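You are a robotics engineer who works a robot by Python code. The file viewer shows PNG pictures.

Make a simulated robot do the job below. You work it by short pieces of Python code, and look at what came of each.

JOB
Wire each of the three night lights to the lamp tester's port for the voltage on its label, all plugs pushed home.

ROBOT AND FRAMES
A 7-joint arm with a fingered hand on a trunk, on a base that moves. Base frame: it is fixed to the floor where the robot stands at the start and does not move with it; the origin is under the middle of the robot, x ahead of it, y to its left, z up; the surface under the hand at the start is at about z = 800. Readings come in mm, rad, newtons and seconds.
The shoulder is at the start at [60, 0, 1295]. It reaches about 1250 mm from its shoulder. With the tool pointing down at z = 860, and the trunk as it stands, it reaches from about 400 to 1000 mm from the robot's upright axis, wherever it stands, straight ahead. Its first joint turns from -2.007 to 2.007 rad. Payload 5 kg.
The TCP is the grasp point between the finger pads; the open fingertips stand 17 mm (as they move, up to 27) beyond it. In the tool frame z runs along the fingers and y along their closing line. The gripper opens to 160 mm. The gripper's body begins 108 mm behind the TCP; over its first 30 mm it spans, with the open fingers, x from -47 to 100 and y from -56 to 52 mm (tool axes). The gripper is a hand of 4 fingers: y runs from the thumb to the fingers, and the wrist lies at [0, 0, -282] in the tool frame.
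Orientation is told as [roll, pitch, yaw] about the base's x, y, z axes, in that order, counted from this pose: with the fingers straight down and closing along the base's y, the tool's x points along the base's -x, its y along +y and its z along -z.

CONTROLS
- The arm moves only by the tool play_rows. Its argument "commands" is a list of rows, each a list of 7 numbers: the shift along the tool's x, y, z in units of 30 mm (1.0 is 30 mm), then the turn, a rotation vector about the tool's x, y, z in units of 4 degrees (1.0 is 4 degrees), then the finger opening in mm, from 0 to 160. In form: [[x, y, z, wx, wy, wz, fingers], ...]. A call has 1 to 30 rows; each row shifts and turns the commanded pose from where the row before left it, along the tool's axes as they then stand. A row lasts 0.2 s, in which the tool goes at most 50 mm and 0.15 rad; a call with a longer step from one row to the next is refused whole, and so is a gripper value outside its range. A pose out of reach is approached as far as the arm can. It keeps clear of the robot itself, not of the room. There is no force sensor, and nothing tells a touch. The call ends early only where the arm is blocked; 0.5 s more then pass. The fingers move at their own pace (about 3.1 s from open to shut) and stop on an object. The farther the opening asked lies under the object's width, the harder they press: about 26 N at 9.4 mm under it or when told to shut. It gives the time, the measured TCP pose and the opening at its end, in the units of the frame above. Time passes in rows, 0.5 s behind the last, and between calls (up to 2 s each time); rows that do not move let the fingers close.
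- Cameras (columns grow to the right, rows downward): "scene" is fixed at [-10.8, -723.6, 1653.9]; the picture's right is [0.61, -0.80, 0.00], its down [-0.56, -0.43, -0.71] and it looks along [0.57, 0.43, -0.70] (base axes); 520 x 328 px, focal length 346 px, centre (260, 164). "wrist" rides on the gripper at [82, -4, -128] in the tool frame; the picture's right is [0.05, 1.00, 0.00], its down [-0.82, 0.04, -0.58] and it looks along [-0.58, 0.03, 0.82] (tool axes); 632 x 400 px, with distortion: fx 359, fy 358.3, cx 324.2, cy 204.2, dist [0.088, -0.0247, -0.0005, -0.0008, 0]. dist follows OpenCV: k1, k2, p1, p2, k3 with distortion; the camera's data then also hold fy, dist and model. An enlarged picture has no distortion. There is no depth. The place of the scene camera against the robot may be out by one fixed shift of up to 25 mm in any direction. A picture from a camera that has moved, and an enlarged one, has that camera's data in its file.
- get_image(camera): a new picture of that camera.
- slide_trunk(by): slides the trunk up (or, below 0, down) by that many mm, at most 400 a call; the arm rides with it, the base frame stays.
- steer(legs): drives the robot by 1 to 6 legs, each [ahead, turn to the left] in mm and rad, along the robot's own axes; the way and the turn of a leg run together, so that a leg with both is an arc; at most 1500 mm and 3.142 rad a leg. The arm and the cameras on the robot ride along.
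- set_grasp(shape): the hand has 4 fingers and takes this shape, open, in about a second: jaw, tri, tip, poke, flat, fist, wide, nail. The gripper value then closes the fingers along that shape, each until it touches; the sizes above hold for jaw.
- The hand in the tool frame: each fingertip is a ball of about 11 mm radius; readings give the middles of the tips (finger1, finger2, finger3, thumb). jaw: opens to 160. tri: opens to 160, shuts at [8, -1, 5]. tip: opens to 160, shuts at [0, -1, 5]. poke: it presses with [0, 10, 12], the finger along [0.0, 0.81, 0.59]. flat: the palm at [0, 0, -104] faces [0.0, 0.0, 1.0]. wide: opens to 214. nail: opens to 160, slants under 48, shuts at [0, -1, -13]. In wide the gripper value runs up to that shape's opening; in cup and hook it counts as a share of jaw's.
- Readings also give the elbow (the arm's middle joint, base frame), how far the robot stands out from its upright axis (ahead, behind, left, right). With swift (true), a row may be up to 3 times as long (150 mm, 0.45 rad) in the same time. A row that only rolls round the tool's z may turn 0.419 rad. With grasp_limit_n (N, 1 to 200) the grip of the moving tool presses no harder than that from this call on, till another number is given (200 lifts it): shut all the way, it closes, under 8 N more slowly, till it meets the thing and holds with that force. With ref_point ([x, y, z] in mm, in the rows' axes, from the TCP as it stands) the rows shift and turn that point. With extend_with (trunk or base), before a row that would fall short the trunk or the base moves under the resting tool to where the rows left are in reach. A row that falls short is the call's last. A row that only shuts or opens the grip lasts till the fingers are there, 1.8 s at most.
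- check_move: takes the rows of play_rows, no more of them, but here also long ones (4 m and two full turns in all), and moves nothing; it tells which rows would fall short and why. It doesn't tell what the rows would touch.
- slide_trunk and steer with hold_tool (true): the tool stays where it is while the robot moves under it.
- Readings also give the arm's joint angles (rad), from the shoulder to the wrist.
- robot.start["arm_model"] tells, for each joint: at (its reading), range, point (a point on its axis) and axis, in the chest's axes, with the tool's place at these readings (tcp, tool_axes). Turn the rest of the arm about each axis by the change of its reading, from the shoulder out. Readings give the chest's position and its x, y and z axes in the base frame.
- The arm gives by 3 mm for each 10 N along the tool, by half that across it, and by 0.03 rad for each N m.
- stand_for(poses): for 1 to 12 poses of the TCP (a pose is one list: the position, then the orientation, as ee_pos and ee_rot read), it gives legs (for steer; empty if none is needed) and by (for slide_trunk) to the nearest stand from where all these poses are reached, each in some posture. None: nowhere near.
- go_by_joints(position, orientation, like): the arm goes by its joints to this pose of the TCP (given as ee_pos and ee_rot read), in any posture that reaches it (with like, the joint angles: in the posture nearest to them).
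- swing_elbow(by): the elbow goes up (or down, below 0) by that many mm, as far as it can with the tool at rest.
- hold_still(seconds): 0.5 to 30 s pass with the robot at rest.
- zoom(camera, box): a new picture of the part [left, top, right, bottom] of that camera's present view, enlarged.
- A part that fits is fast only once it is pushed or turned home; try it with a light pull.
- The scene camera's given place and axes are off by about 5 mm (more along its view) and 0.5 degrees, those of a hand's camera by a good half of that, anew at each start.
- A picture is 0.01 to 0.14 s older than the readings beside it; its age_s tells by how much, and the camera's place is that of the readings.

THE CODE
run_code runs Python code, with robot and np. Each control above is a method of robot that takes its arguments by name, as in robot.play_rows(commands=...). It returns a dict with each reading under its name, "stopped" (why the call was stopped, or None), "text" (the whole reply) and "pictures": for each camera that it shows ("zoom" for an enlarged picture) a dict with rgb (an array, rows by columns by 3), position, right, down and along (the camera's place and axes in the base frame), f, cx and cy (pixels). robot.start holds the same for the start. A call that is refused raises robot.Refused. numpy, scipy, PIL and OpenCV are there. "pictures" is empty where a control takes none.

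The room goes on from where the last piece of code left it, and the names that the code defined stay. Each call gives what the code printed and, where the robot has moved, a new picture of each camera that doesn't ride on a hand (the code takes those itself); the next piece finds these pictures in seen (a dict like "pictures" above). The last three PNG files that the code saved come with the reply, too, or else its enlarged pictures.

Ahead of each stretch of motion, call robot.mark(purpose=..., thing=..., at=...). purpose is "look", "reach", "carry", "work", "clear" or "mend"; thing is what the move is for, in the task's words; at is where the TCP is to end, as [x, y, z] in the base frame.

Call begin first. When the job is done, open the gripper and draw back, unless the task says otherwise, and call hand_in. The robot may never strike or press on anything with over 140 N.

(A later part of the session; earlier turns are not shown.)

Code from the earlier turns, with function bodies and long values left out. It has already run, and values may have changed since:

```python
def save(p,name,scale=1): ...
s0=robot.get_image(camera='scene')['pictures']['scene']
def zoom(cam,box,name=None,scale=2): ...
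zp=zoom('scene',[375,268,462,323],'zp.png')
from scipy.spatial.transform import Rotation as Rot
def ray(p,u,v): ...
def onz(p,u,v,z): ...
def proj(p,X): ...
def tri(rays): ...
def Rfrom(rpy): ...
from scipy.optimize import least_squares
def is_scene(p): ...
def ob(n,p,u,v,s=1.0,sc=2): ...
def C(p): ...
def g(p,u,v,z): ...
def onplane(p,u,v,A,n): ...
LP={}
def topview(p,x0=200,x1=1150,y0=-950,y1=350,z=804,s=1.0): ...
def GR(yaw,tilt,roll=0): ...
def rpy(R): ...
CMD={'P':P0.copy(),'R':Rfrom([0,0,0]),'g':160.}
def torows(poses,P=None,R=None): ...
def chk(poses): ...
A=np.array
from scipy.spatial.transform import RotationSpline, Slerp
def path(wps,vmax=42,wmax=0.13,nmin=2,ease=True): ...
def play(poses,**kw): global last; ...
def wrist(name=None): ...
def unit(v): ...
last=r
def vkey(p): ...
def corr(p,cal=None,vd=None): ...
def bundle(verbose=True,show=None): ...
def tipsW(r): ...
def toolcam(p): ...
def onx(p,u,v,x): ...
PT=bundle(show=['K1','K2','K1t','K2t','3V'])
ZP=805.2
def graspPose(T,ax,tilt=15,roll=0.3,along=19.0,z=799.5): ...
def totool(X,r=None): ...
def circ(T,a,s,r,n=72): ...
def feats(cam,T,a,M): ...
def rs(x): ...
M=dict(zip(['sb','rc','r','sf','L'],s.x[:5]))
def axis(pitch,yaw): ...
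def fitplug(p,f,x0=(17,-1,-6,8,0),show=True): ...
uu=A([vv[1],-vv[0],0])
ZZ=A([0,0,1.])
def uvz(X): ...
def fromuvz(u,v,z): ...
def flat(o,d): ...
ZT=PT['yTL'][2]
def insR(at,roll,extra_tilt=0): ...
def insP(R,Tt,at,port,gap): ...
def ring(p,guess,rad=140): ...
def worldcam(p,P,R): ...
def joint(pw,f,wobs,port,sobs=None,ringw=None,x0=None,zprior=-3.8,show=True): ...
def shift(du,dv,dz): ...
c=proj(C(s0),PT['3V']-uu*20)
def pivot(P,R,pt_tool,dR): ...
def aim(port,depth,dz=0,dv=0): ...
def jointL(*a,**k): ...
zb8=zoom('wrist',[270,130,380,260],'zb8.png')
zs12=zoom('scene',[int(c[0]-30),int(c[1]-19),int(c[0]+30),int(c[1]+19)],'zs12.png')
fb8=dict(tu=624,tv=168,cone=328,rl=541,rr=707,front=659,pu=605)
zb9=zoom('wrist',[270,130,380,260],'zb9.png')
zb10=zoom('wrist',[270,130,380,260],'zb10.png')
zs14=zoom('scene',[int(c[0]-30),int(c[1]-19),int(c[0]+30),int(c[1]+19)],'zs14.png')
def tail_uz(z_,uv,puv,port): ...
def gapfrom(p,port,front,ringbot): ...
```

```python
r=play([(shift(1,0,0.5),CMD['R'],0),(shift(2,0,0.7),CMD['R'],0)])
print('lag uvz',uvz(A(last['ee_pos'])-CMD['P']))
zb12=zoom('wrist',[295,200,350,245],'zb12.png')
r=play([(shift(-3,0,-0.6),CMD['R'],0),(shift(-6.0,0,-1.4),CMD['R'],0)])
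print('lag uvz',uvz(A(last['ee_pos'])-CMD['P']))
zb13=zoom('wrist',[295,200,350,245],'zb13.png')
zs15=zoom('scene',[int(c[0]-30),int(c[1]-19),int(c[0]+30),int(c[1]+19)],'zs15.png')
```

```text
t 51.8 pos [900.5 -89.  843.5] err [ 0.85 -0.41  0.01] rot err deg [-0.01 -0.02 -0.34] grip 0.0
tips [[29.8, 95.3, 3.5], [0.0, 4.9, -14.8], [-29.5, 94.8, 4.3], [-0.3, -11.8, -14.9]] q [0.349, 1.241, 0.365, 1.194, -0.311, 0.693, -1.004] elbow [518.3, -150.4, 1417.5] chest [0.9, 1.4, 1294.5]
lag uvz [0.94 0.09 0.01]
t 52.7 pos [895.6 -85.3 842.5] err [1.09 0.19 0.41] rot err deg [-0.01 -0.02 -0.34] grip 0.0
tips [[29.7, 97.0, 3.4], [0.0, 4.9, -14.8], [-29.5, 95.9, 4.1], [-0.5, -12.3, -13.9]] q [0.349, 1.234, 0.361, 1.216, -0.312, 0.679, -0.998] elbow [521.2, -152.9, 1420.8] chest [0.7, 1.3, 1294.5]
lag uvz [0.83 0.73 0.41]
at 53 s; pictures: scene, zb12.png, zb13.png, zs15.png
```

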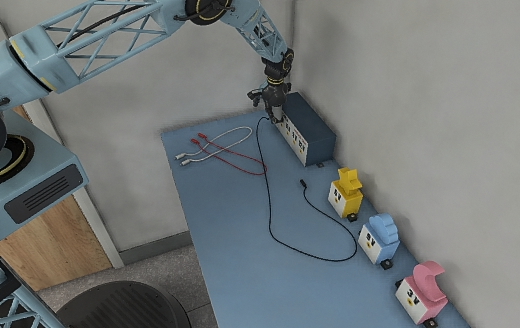

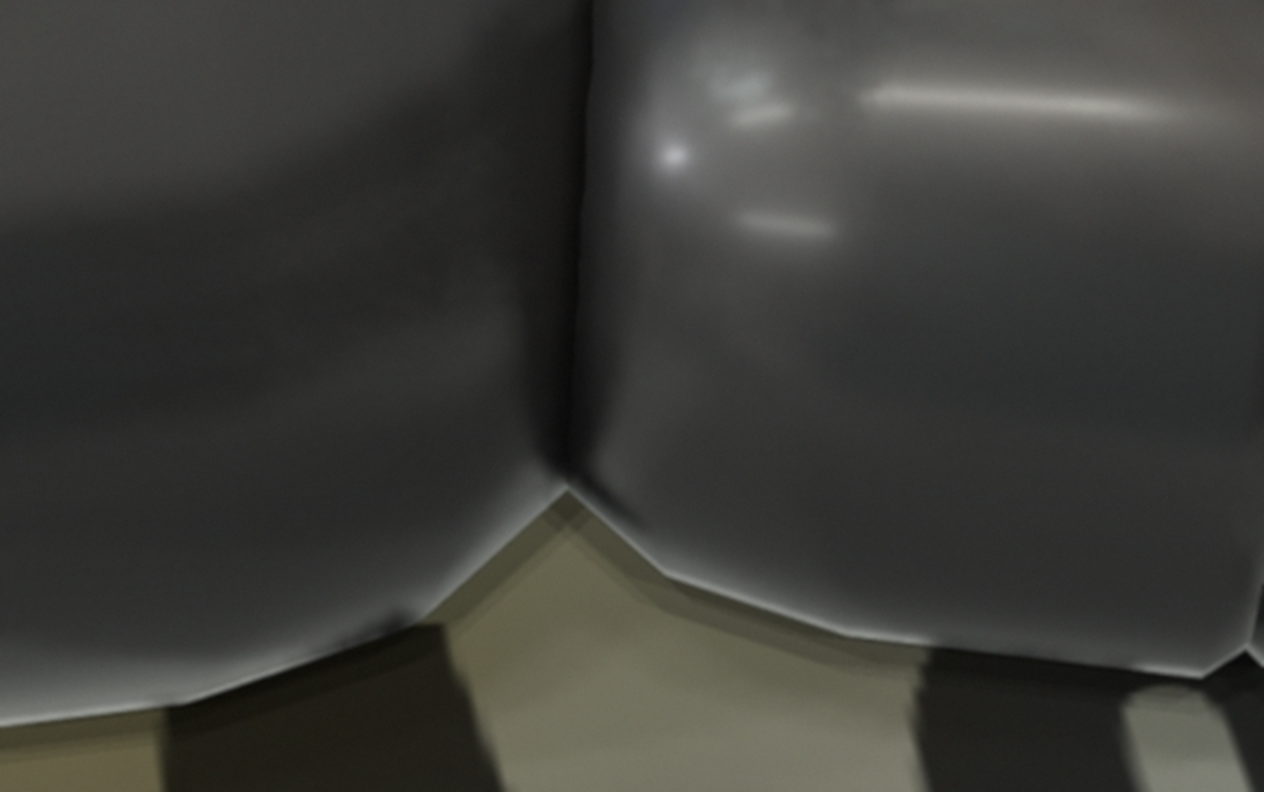

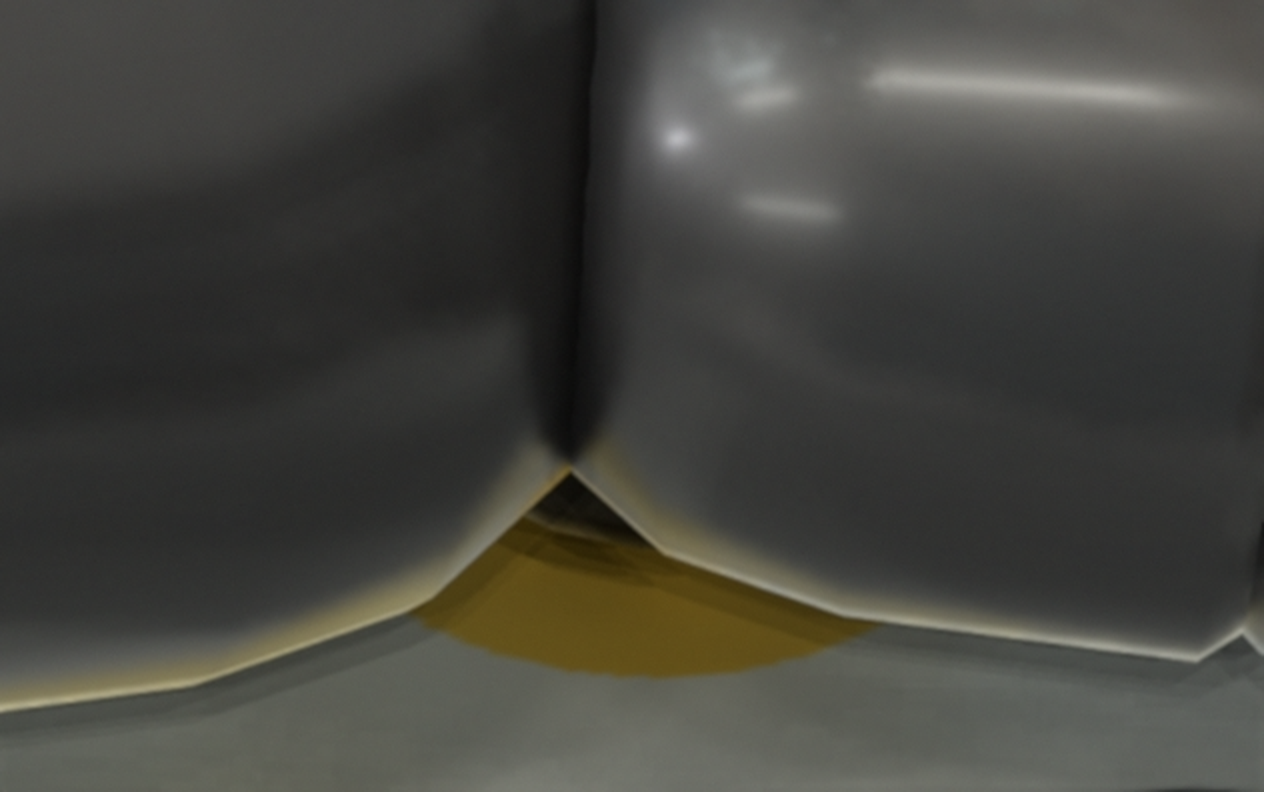

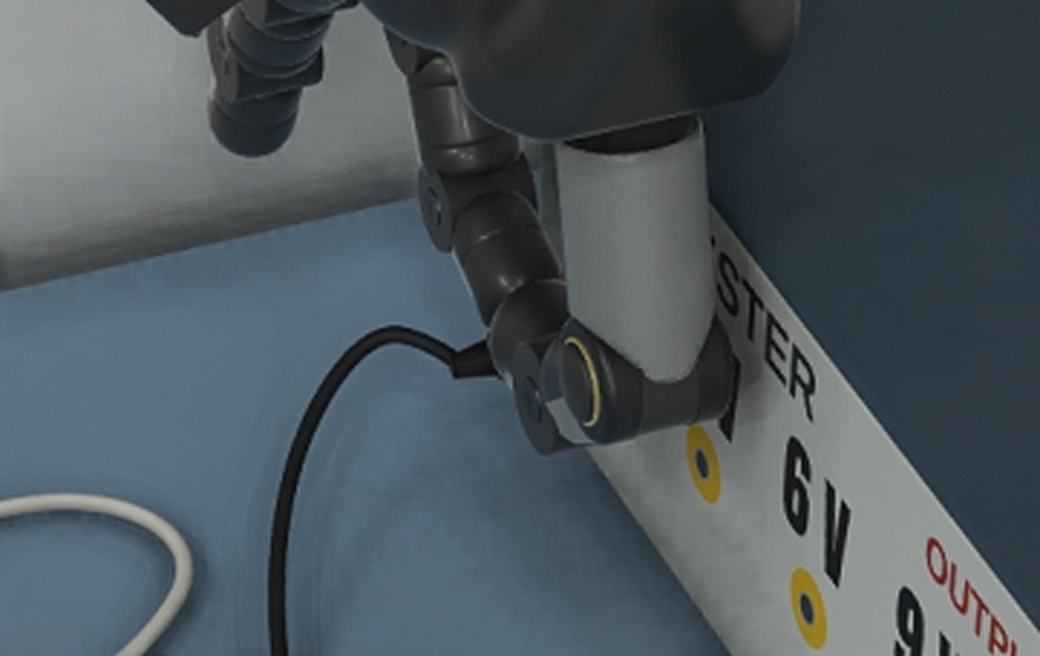

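```python
robot.mark(purpose='clear',thing='black plug in tester 3 V port',at=[float(x) for x in shift(-45,-10,45)])
r=play(path([(shift(-3,0,14),CMD['R'],17),(shift(-45,-10,45),CMD['R'],17)],vmax=14),grasp_limit_n=6)
c2=proj(C(s0),PT['3V']-uu*15)
zs16=zoom('scene',[int(c2[0]-14),int(c2[1]-9),int(c2[0]+14),int(c2[1]+9)],'zs16.png')
cw=proj(C(wrist()),PT['3V']-uu*15); print(cw)
zb14=zoom('wrist',[int(cw[0]-55),int(cw[1]-45),int(cw[0]+55),int(cw[1]+45)],'zb14.png')
```

```text
t 54.5 pos [852.5 -70.  887. ] err [ 1.69  0.82 -0.09] rot err deg [-0.09 -0.03 -0.17] grip 16.7
tips [[30.2, 123.5, -14.8], [0.5, 18.9, -12.3], [-30.2, 123.0, -13.1], [0.2, -20.6, -14.0]] q [0.365, 1.094, 0.36, 1.422, -0.307, 0.611, -0.96] elbow [495.5, -150.8, 1487.0] chest [0.9, 1.4, 1294.5]
[327.22 215.41]
at 55 s; pictures: scene, zs16.png, zb14.png
```

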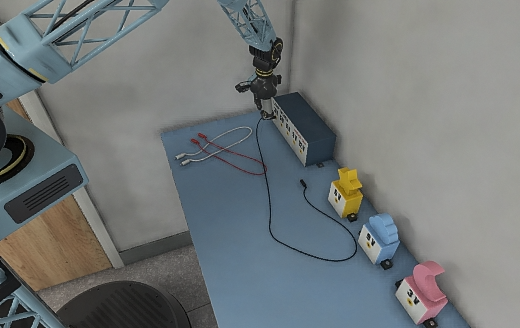

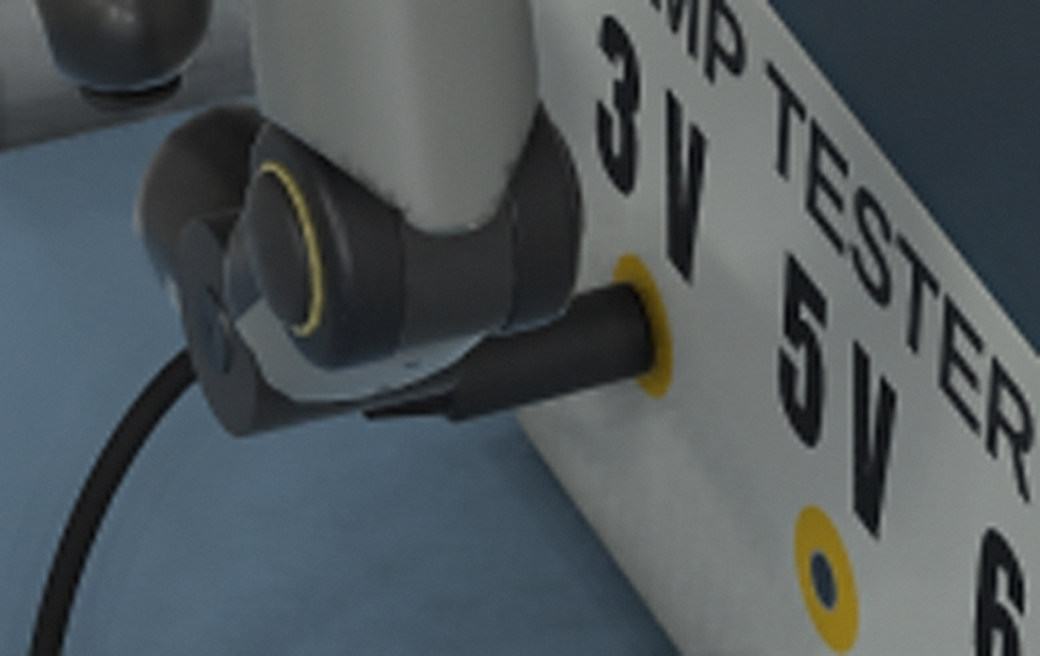

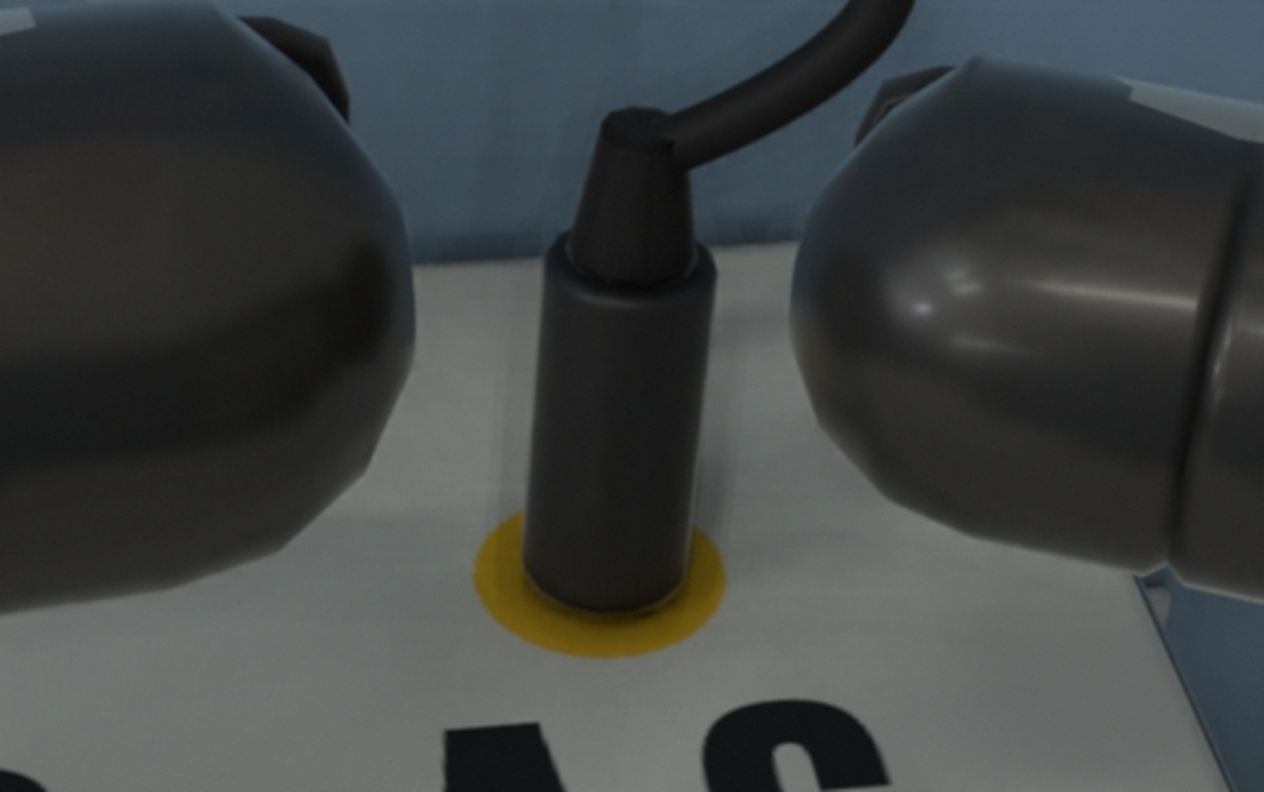

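```python
print('gap 3V',gapfrom(zb14,PT['3V'],615,658))
zs17=zoom('scene',[283,168,333,200],'zs17.png')
ZTAB=799.3
BOX={'tester':([830,131.6,ZTAB],[940,427.4,907.4]),'wall':([300,530,0],[960,600,2000]),'back':([953,-900,0],[1000,600,2000])}
for nm,v0 in [('yellow',-70),('blue',-240),('pink',-410.3)]:
    BOX[nm]=([830.5,v0-40,ZTAB],[890,v0+40,881.7]); BOX[nm+'_orn']=([848.5,v0-43,881],[877,v0+44,935 if nm=='blue' else 960])
def handpts(side=(109,-3),gap=5):
    S={}
    def cap(a,b,r,n=8): return [(A(a)+(A(b)-A(a))*t,r) for t in np.linspace(0,1,n)]
    gx,gy,gz=np.meshgrid(np.linspace(-50,50,7),np.linspace(-57,57,9),np.linspace(-167,-104,5))
    S['palm']=[(p,0) for p in np.stack([gx.ravel(),gy.ravel(),gz.ravel()],1)]
    S['wrist']=cap([0,0,-170],[0,0,-282],42)
    S['cam']=[(A([86,-4,-130.]),22)]+cap([50,-4,-130],[80,-4,-130],12,3)
    S['f1']=cap([30,45,-105],[30,*side],11.5,14); S['f3']=cap([-30,45,-105],[-30,*side],11.5,14)
    h=gap/2
    S['f2']=cap([0,45,-105],[0,54+h,-50],12)+cap([0,54+h,-50],[0,33+h,-21],12)+cap([0,33+h,-21],[0,10+h,-12],10.5)
    S['th']=cap([0,-40,-105],[0,-60-h,-52],16)+cap([0,-60-h,-52],[0,-35-h,-22],14)+cap([0,-35-h,-22],[0,-12.5-h,-13.4],12.5)
    return {k:(A([p for p,_ in v]),A([r for _,r in v])) for k,v in S.items()}
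def clear(P,R,side=(109,-3),gap=5,thr=12,table=True):
    out=[]
    for k,(p,r) in handpts(side,gap).items():
        W=uvz(p@R.T+P)
        for b,(lo,hi) in BOX.items():
            q=np.maximum(A(lo)-W,W-A(hi)); d=np.linalg.norm(np.maximum(q,0),axis=1)+np.minimum(q.max(1),0)-r
            if d.min()<thr: out.append((k,b,round(float(d.min()),1)))
        d=(W[:,2]-r-ZTAB).min()
        if table and d<thr: out.append((k,'table',round(float(d),1)))
    return out
```

```text
gap 3V 0.9548030228761856
at 55 s; pictures: zs17.png
```

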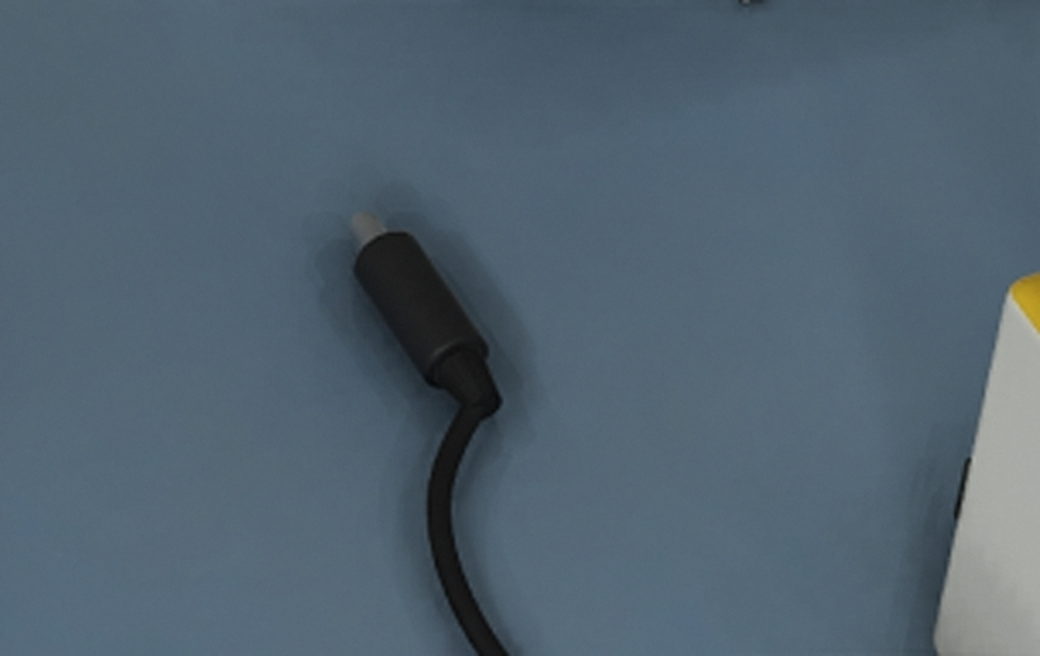

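```python
T=g(zs17,484,403,ZP); F=g(zs17,364,222,ZP); ax=unit(F-T); print(uvz(T),np.linalg.norm(F-T),np.degrees(np.arctan2(ax[1],ax[0])))
for th,ro in [(13,1),(16,2),(20,3),(25,5),(30,6)]:
    P,R=graspPose(T,ax,tilt=th,roll=ro,along=17,z=800); print(th,clear(P,R,side=(124,-14.5)))
for th in (0,5,8,12,24):
    for ro in (10,20,30):
        a_=axis(th,1); R=insR(a_,ro); P=insP(R,A([0,-1,-3.5])-a_*16,a_,LP['pink'],-9.6); print('pink',th,ro,clear(P,R,side=(96,3),thr=6),clear(P,R,side=(124,-14.5),thr=3))
```

```text
[786.75  38.04 805.2 ] 43.222588529763094 58.78102610896959
13 [('palm', 'yellow_orn', 2.6), ('f1', 'table', -1.3), ('f2', 'table', 2.1), ('th', 'table', 1.0)]
16 [('palm', 'yellow', 8.5), ('palm', 'yellow_orn', 0.1), ('f1', 'table', -0.8), ('f2', 'table', 2.2), ('th', 'table', 0.6)]
20 [('palm', 'yellow', 2.4), ('palm', 'yellow_orn', -2.3), ('f1', 'table', -0.9), ('f2', 'table', 2.1), ('th', 'table', 0.0)]
25 [('palm', 'yellow', -4.4), ('palm', 'yellow_orn', -6.5), ('wrist', 'yellow_orn', 6.2), ('cam', 'yellow', 11.2), ('f1', 'table', 0.5), ('f2', 'table', 2.1), ('th', 'table', -1.0)]
30 [('palm', 'yellow', -10.4), ('palm', 'yellow_orn', -8.7), ('wrist', 'yellow_orn', 3.4), ('cam', 'yellow', 11.1), ('f1', 'table', -0.2), ('f2', 'table', 1.9), ('th', 'table', -1.8)]
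pink 0 10 [('palm', 'pink_orn', -13.2), ('f3', 'pink_orn', -5.0)] [('palm', 'pink_orn', -13.2), ('f3', 'blue', -2.3), ('f3', 'blue_orn', 1.6), ('f3', 'pink_orn', -5.0)]
pink 0 20 [('palm', 'pink_orn', -13.0), ('f3', 'pink_orn', -5.1)] [('palm', 'pink_orn', -13.0), ('f3', 'pink_orn', -5.2)]
pink 0 30 [('palm', 'pink_orn', -13.2), ('f3', 'pink_orn', -5.3)] [('palm', 'pink_orn', -13.2), ('f3', 'pink_orn', -5.4)]
pink 5 10 [('palm', 'pink_orn', -4.5), ('f3', 'pink_orn', 1.8)] [('palm', 'pink_orn', -4.5), ('f3', 'blue', -1.8), ('f3', 'blue_orn', 0.5), ('f3', 'pink_orn', 2.7)]
pink 5 20 [('palm', 'pink_orn', -4.3), ('f3', 'pink_orn', -0.2)] [('palm', 'pink_orn', -4.3), ('f3', 'pink_orn', 1.3)]
pink 5 30 [('palm', 'pink_orn', -4.3), ('f3', 'pink_orn', -1.4)] [('palm', 'pink_orn', -4.3), ('f3', 'pink_orn', -0.1)]
pink 8 10 [('palm', 'pink_orn', 1.0), ('f3', 'pink_orn', 5.3)] [('palm', 'pink_orn', 1.0), ('f3', 'blue', -1.6), ('f3', 'blue_orn', 0.2)]
pink 8 20 [('palm', 'pink_orn', 1.0), ('f3', 'pink_orn', 2.5)] [('palm', 'pink_orn', 1.0)]
pink 8 30 [('palm', 'pink_orn', 1.0), ('f3', 'pink_orn', 0.4)] [('palm', 'pink_orn', 1.0), ('f3', 'pink_orn', 2.8)]
pink 12 10 [] [('f3', 'blue', -1.3), ('f3', 'blue_orn', 0.3)]
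pink 12 20 [] []
pink 12 30 [('f3', 'pink_orn', 2.9)] []
pink 24 10 [] [('f3', 'blue', -0.4)]
pink 24 20 [] []
pink 24 30 [] []
at 55 s; pictures: none, as the robot has not moved
```

```python
def run(wps,vmax=35,wmax=0.12,side=(124,-14.5),extra=0,check=True,dry=False,**kw):
    ps=path(wps,vmax=vmax,wmax=wmax)
    if check:
        worst={}
        for p,R,g_ in ps:
            for k,b,d in clear(p,R,side=side,gap=max(g_,5),thr=8): worst[(k,b)]=min(d,worst.get((k,b),99))
        print(len(ps),'rows; near:',worst)
    if dry: chk(ps[:30]); return
    return play(ps+[ps[-1]]*extra,**kw)
Pg,Rg=graspPose(T,ax,tilt=15,roll=1.5,along=17,z=799)
robot.mark(purpose='reach',thing='second black cable plug',at=[float(x) for x in Pg])
Rm=Slerp([0,1],Rot.from_matrix([CMD['R'],Rg]))(0.7).as_matrix()
wps=[(fromuvz(745,160,880),Rm,17),(Pg+[0,0,26]-uu*4,Rg,17)]
run(wps,dry=True)
r=run(wps)
zg1=zoom('wrist',[210,90,410,220],'zg1.png')
```

```text
14 rows; near: {('palm', 'yellow_orn'): 5.7}
every row is in reach
fingertips at the last pose, as now bent (base frame): [[577.0, -320.0, 835.0], [682.0, -349.0, 837.0], [608.0, -271.0, 848.0], [716.0, -371.0, 837.0]]
14 rows; near: {('palm', 'yellow_orn'): 5.7}
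t 57.8 pos [ 699.3 -357.   823.8] err [ 0.83 -0.   -1.21] rot err deg [0.26 0.29 0.11] grip 16.7
tips [[30.2, 123.5, -14.8], [0.5, 18.9, -12.3], [-30.2, 123.0, -13.1], [0.2, -20.6, -14.0]] q [1.105, 1.326, 0.787, 1.478, -0.813, 0.742, -2.721] elbow [309.0, -426.5, 1388.6] chest [0.9, 1.4, 1294.5]
at 58 s; pictures: scene, zg1.png
```

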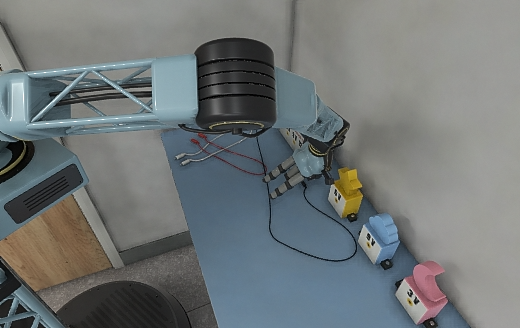

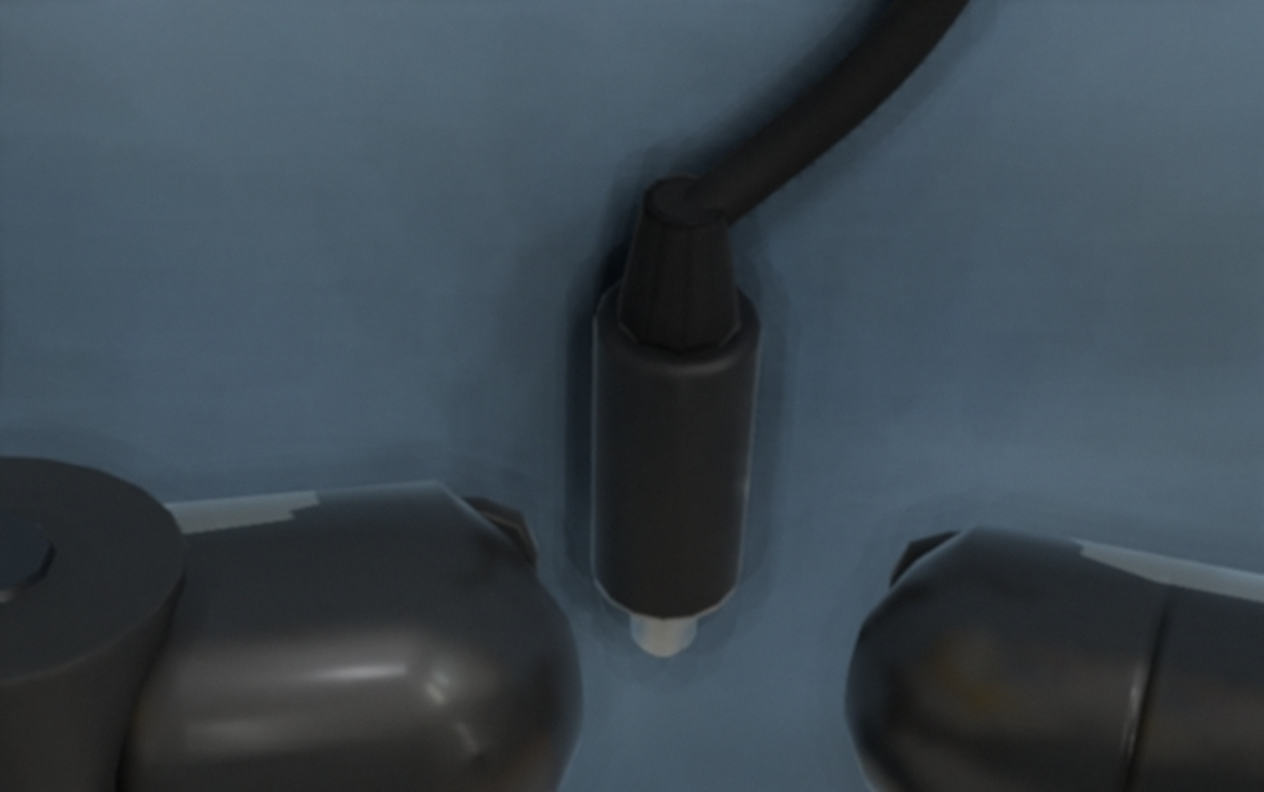

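```python
def curpose():
    return (A(last['ee_pos'])+CMD['P'])/2, Slerp([0,1],Rot.from_matrix([Rfrom(last['ee_rot']),CMD['R']]))(0.4).as_matrix()
def fittable(p,f,z=ZP):
    P,R=curpose(); cam=worldcam(p,P,R)
    T0=onz(cam,f['tu']/2,f['tv']/2,z); F0=onz(cam,f['pu']/2,f['front']/2,z); y0=np.arctan2(*(F0-T0)[[1,0]])
    def rs(x):
        F=feats(cam,A([x[0],x[1],z]),A([np.cos(x[2]),np.sin(x[2]),0]),M); return [F[k]-f[k] for k in f]
    s=least_squares(rs,[T0[0],T0[1],y0]); x=s.x
    print('tail',x[:2],'yaw %.1f'%np.degrees(x[2]),'res',np.round(s.fun,1))
    return A([x[0],x[1],z]),A([np.cos(x[2]),np.sin(x[2]),0])
T,ax=fittable(zg1,dict(tu=682,tv=201,cone=352,rl=595,rr=760,front=618,tip=657,pu=664))
Pg,Rg=graspPose(T,ax,tilt=15,roll=2,along=17.5,z=797.3)
ps=path([(Pg+[0,0,13],Rg,15),(Pg,Rg,15)],vmax=7,wmax=0.05)
r=play(ps+[(Pg,Rg,0)]*3,grasp_limit_n=6)
print(tipsW(r))
zg2=zoom('wrist',[270,130,380,260],'zg2.png')
```

```text
tail [ 692.19 -374.72] yaw 59.5 res [ 0.2  0.6  0.3 -0.3 -0.  -0.1 -1.3  0.1]
t 60.1 pos [ 702.8 -358.7  799.2] err [1.99 0.79 1.89] rot err deg [-0.01  0.06 -0.18] grip 8.7
tips [[29.9, 123.9, -14.0], [0.5, 12.4, -13.7], [-30.3, 117.5, -8.1], [0.1, -17.3, -15.5]] q [1.087, 1.367, 0.771, 1.438, -0.82, 0.738, -2.738] elbow [314.8, -424.5, 1366.7] chest [0.5, 1.4, 1294.5]
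[[ 579.9  -323.61  809.43]
 [ 690.49 -356.08  812.74]
 [ 616.14 -275.71  819.04]
 [ 716.04 -371.32  813.52]]
at 60 s; pictures: scene, zg2.png
```

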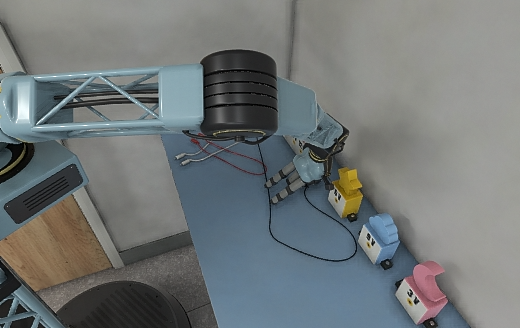

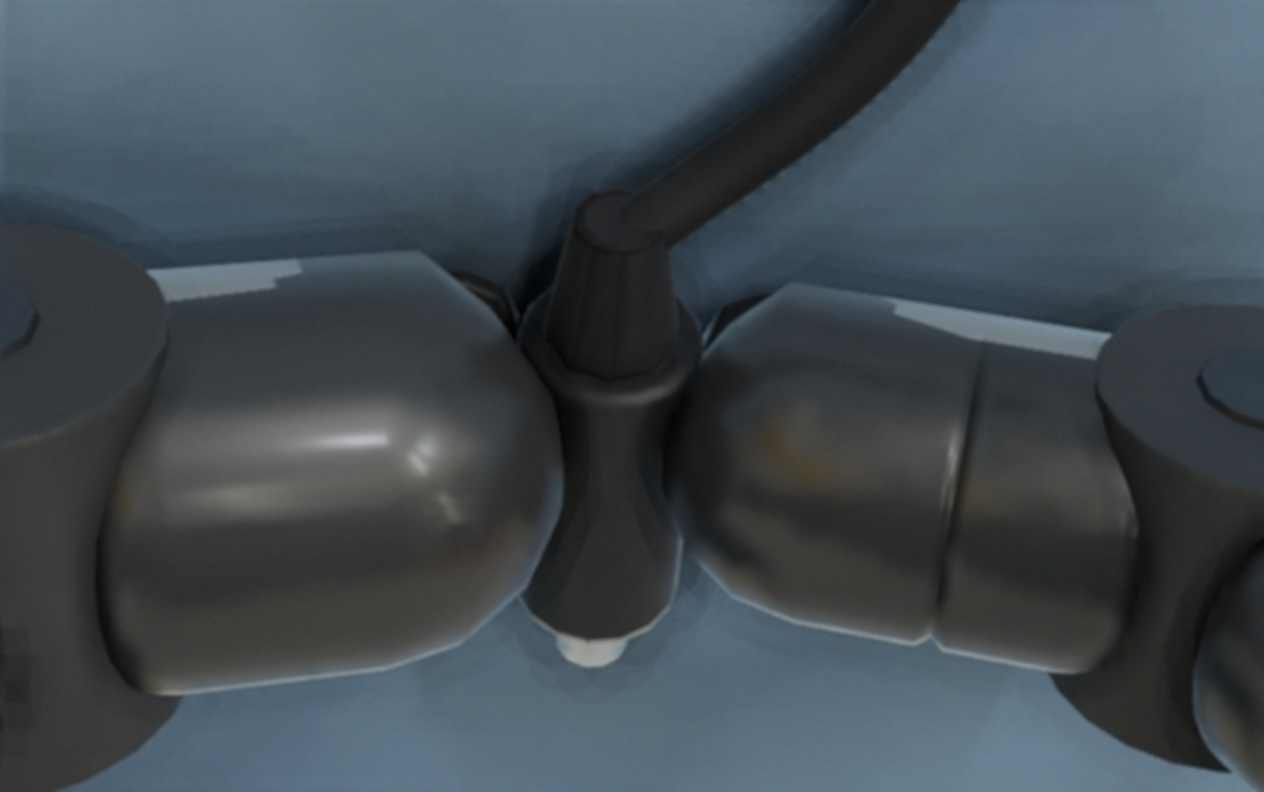

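```python
fitplug(zg2,dict(tu=616,tv=220,cone=380,rl=518,rr=703,front=639,tip=667,pu=590))
robot.mark(purpose='carry',thing='second black cable plug',at=[480,-765,837])
r=play([(Pg,Rg,0)]+[(Pg+[0,0,h]-uu*h*0.1,Rg,0) for h in (4,11,19,27,35,43)])
zg3=zoom('wrist',[270,130,380,260],'zg3.png')
```

```text
tail [15.51 -1.89 -8.91] pitch 14.1 yaw 0.5 tip [-28.77  -1.51   2.25] res [ 0.9  0.5 -0.4  1.4 -2.7 -1.2  0.9  0.4 -2.6] sd [0.6  0.09 1.01 0.47 0.25]
t 62.0 pos [ 697.7 -356.4  839. ] err [ 0.57  0.87 -1.31] rot err deg [-0.11  0.12  0.22] grip 4.1
tips [[29.4, 109.4, -2.8], [-0.2, 12.6, -10.7], [-29.8, 109.8, -3.5], [0.6, -16.4, -14.5]] q [1.107, 1.302, 0.794, 1.489, -0.799, 0.761, -2.733] elbow [307.8, -424.9, 1396.0] chest [1.0, 1.3, 1294.5]
at 62 s; pictures: scene, zg3.png
```

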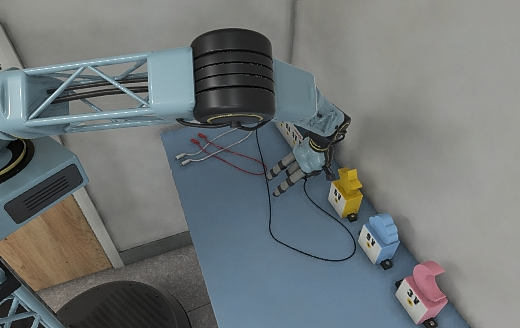

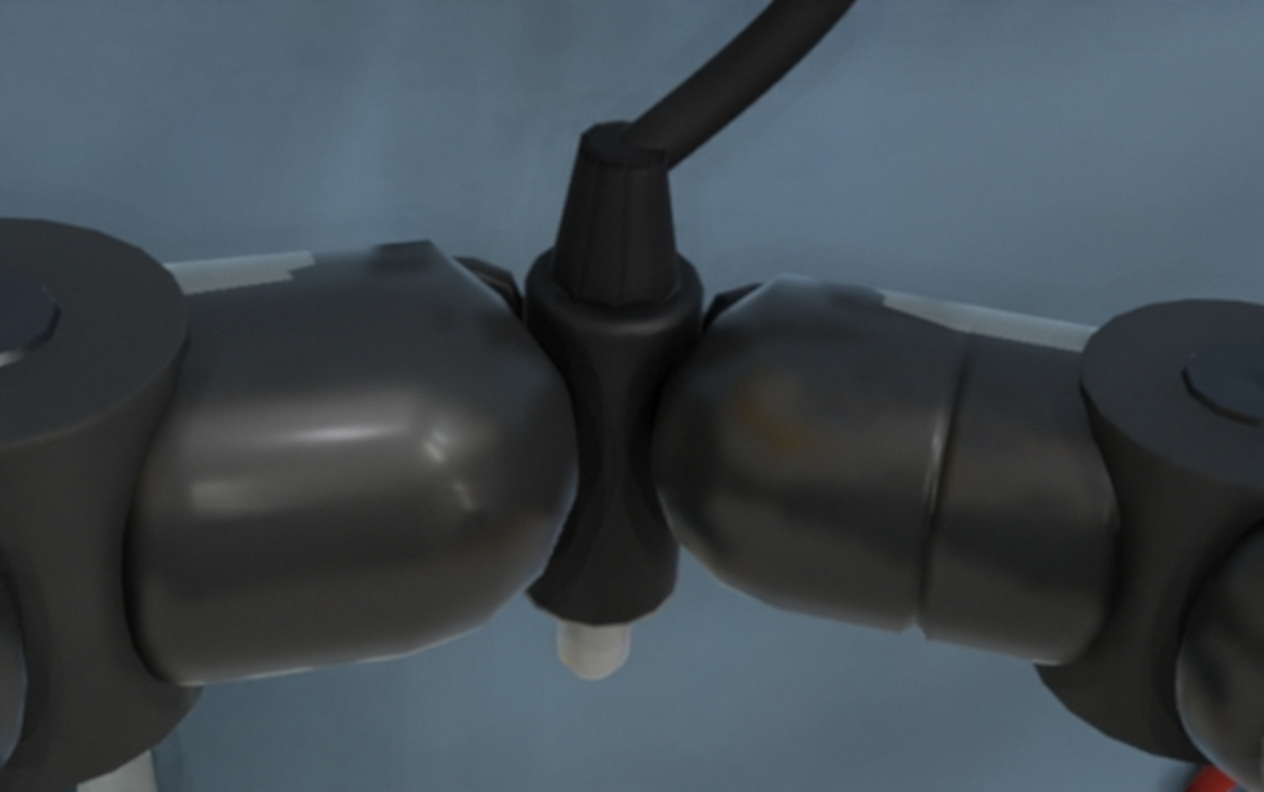

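```python
Tt,at=fitplug(zg3,dict(tu=622,tv=146,cone=307,rl=525,rr=703,front=626,tip=681,pu=593))
print(tipsW(last))
```

```text
tail [18.12 -1.75 -3.84] pitch 3.2 yaw 0.5 tip [-27.47  -1.35  -1.31] res [-0.3 -1.6  1.4 -0.3  0.8  0.8 -0.5 -0.1  1.9] sd [0.52 0.09 0.93 0.55 0.25]
[[ 588.44 -326.37  838.09]
 [ 685.86 -352.44  849.84]
 [ 617.34 -277.18  853.94]
 [ 710.12 -368.62  852.27]]
at 62 s; pictures: none, as the robot has not moved
```

```python
Ri=insR(at,14,1.0); Pi=insP(Ri,Tt,at,LP['pink'],22)
sl=Slerp([0,1],Rot.from_matrix([CMD['R'],Ri]))
wps=[(fromuvz(745,-60,875),sl(0.3).as_matrix(),0),(fromuvz(735,-300,872),sl(0.85).as_matrix(),0),(Pi,Ri,0)]
run(wps,vmax=32,side=(105,0),dry=True)
r=run(wps,vmax=32,side=(105,0),extra=1,grasp_limit_n=12)
zp1=zoom('wrist',[250,140,410,290],'zp1.png')
c=proj(C(s0),LP['pink']-uu*20); zs18=zoom('scene',[int(c[0]-36),int(c[1]-26),int(c[0]+36),int(c[1]+20)],'zs18.png')
wp=wrist('wp.png')
```

```text
16 rows; near: {}
every row is in reach
fingertips at the last pose, as now bent (base frame): [[490.0, -646.0, 862.0], [464.0, -744.0, 848.0], [541.0, -678.0, 866.0], [449.0, -768.0, 844.0]]
16 rows; near: {}
t 65.8 pos [ 459.  -752.3  835.3] err [ 0.07  0.45 -0.24] rot err deg [0.31 0.18 0.12] grip 2.9
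tips [[29.8, 94.9, 4.4], [-0.2, 12.6, -10.7], [-30.1, 95.3, 4.5], [0.9, -15.0, -13.8]] q [1.395, 1.388, 0.538, 0.955, -0.361, 0.979, -2.04] elbow [170.0, -486.6, 1349.8] chest [0.9, 1.0, 1294.6]
at 66 s; pictures: scene, zp1.png, zs18.png, wp.png
```

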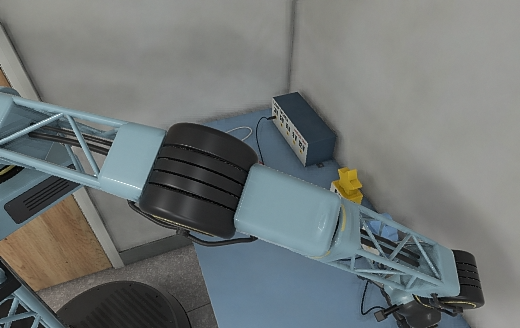

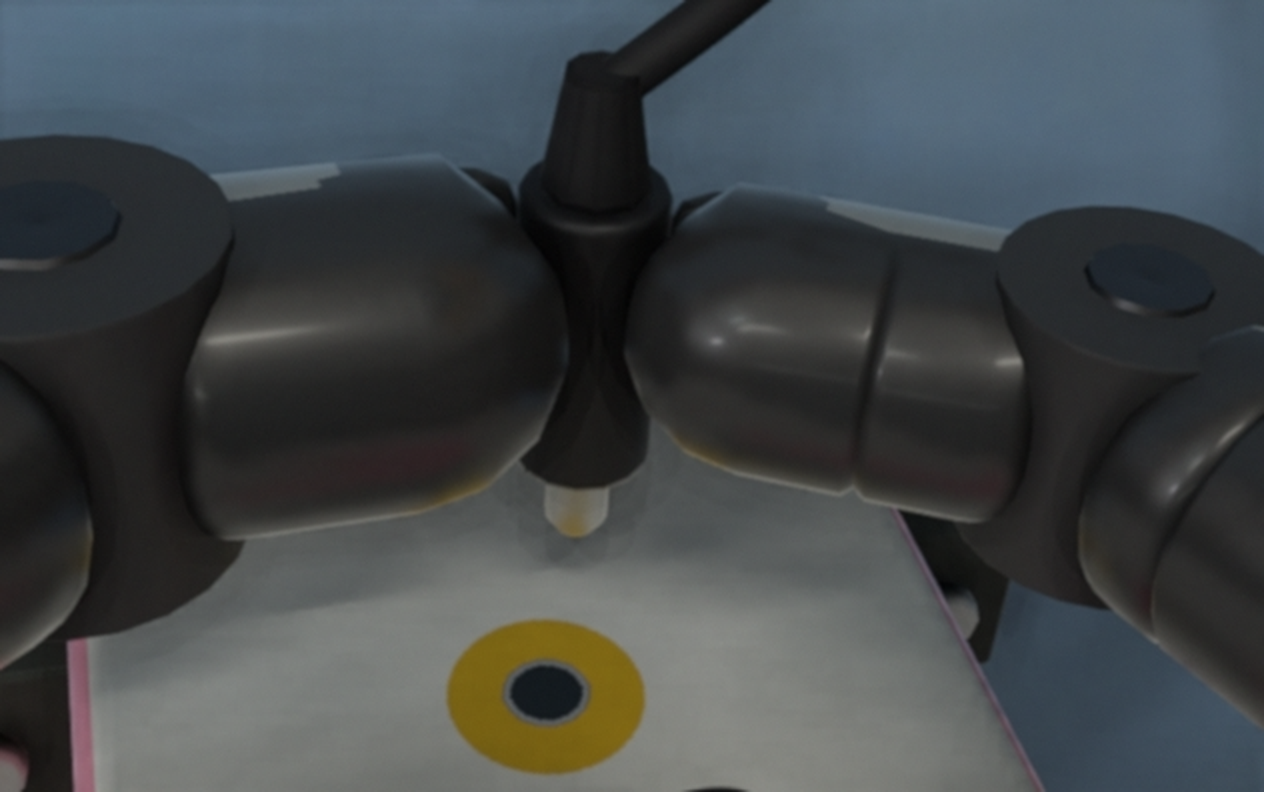

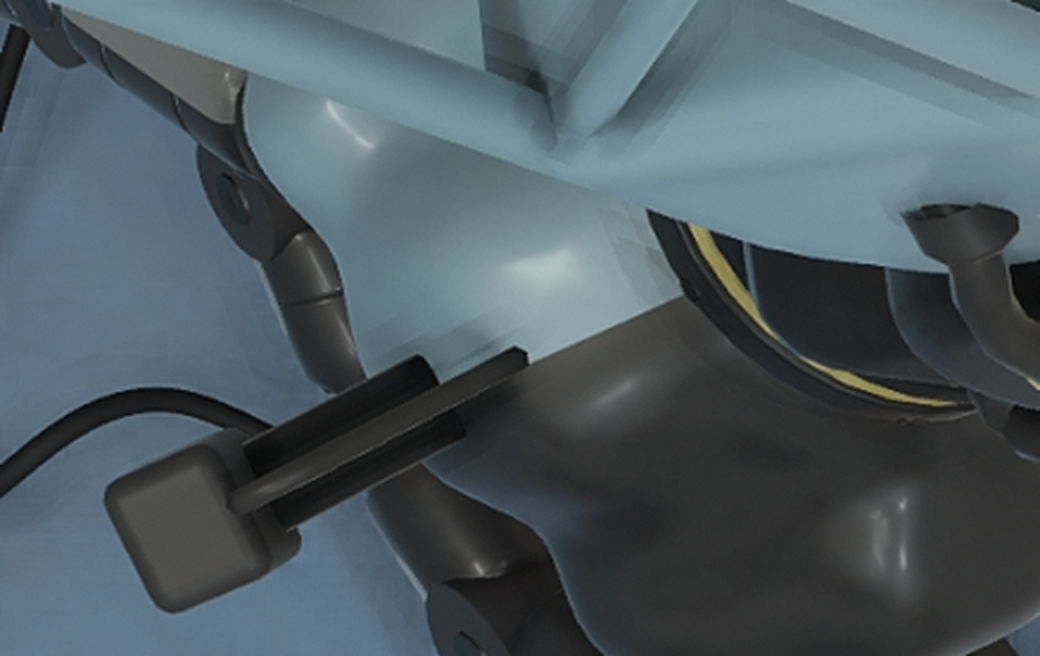

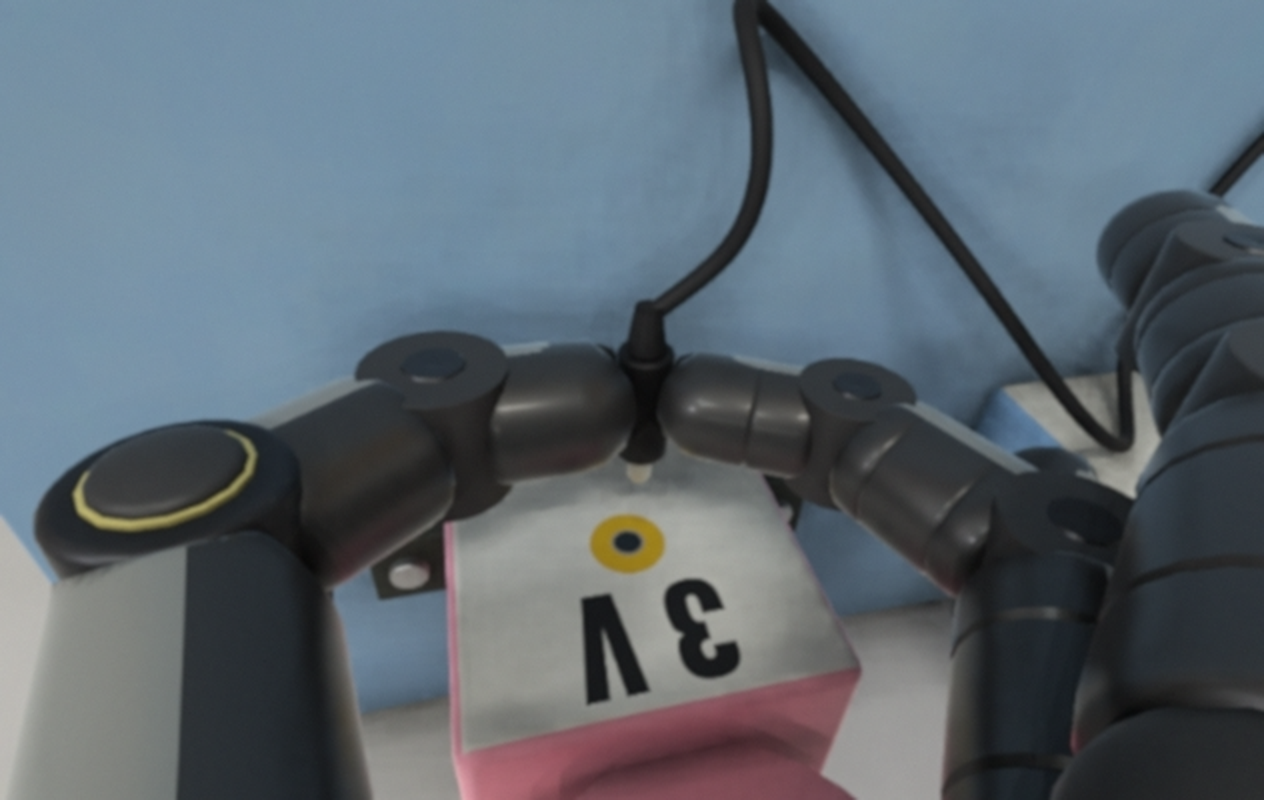

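```python
print(ring(zp1,(546,694),120))
fp=dict(tu=598,tv=73,cone=212,rl=520,rr=671,front=489,tip=537,pu=576)
TLp=g(zp,353,132,ZT); TRp=g(zp,627,500,ZT)
print(proj(C(wp),[TLp,TRp])*2)
joint(zp1,fp,[(zp1,LP['pink'],(546.5,693))],LP['pink'],ringw=(zp1,197.5,17.95))
Tt,at,off,aw=joint(zp1,fp,[(zp1,LP['pink'],(546.5,693)),(wp,TLp,(854,670)),(wp,TRp,(468,750))],LP['pink'],ringw=(zp1,197.5,17.95))
print(tri([ray(C(zp),416/2,406/2),ray(C(zp1),546.5/2,693/2)]),LP['pink'])
```

```text
[(546.1, 697.0, 151.8, 196.0), (546.4, 693.0, 69.2, 89.6)]
[[857.53 679.35]
 [471.23 764.41]]
dpose [ 2.46  1.63 -1.34] [0.03 0.03 0.03] tail [18.05 -1.51 -3.44] pitch 3.0 yaw 0.7
res [ 1.1 -0.7  0.7 -1.7  0.3  0.3 -0.2  0.3  1.3  0.1  0.1 -2.9  2.5  0.1 -1.1  0.1  0.1  0.2]
tip-port (u,v,z) [-19.52   2.35  -1.73] axis dev deg (v,z) [0.05 0.94]
dpose [ 1.31  1.2  -0.11] [0.04 0.14 0.09] tail [18.05 -1.51 -3.44] pitch 3.0 yaw 0.7
res [ 1.1 -0.7  0.7 -1.7  0.3  0.3 -0.2  0.3  1.3  0.6 -1.1 -0.6  0.3 -0.4  2.  -4.1  1.5  0.3 -0.1  0.2  0.7  0.4]
tip-port (u,v,z) [-20.66   1.95  -0.55] axis dev deg (v,z) [0.1  0.84]
(array([ 502.28, -780.9 ,  834.18]), [0.4, 0.4]) [ 499.93 -780.21  838.36]
at 66 s; pictures: none, as the robot has not moved
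```

```python
robot.mark(purpose='work',thing='black plug into moon light socket',at=[float(x) for x in shift(30,-2,1)])
r=play(path([(shift(15,-2.1,1.0),CMD['R'],0),(shift(21,-2.1,1.0),CMD['R'],0)],vmax=4.5),grasp_limit_n=22)
zp2=zoom('wrist',[270,130,380,260],'zp2.png')
zp3=zoom('wrist',[295,205,350,250],'zp3.png')
```

```text
t 67.5 pos [ 475.8 -764.5  834.6] err [-0.03  0.89 -1.94] rot err deg [0.22 0.24 0.11] grip 1.6
tips [[29.3, 94.8, 4.1], [-0.2, 12.6, -10.7], [-30.1, 95.3, 4.5], [0.9, -15.0, -13.8]] q [1.36, 1.428, 0.541, 0.85, -0.356, 1.033, -2.049] elbow [186.1, -482.3, 1331.7] chest [0.6, 1.2, 1294.5]
at 67 s; pictures: scene, zp2.png, zp3.png
```

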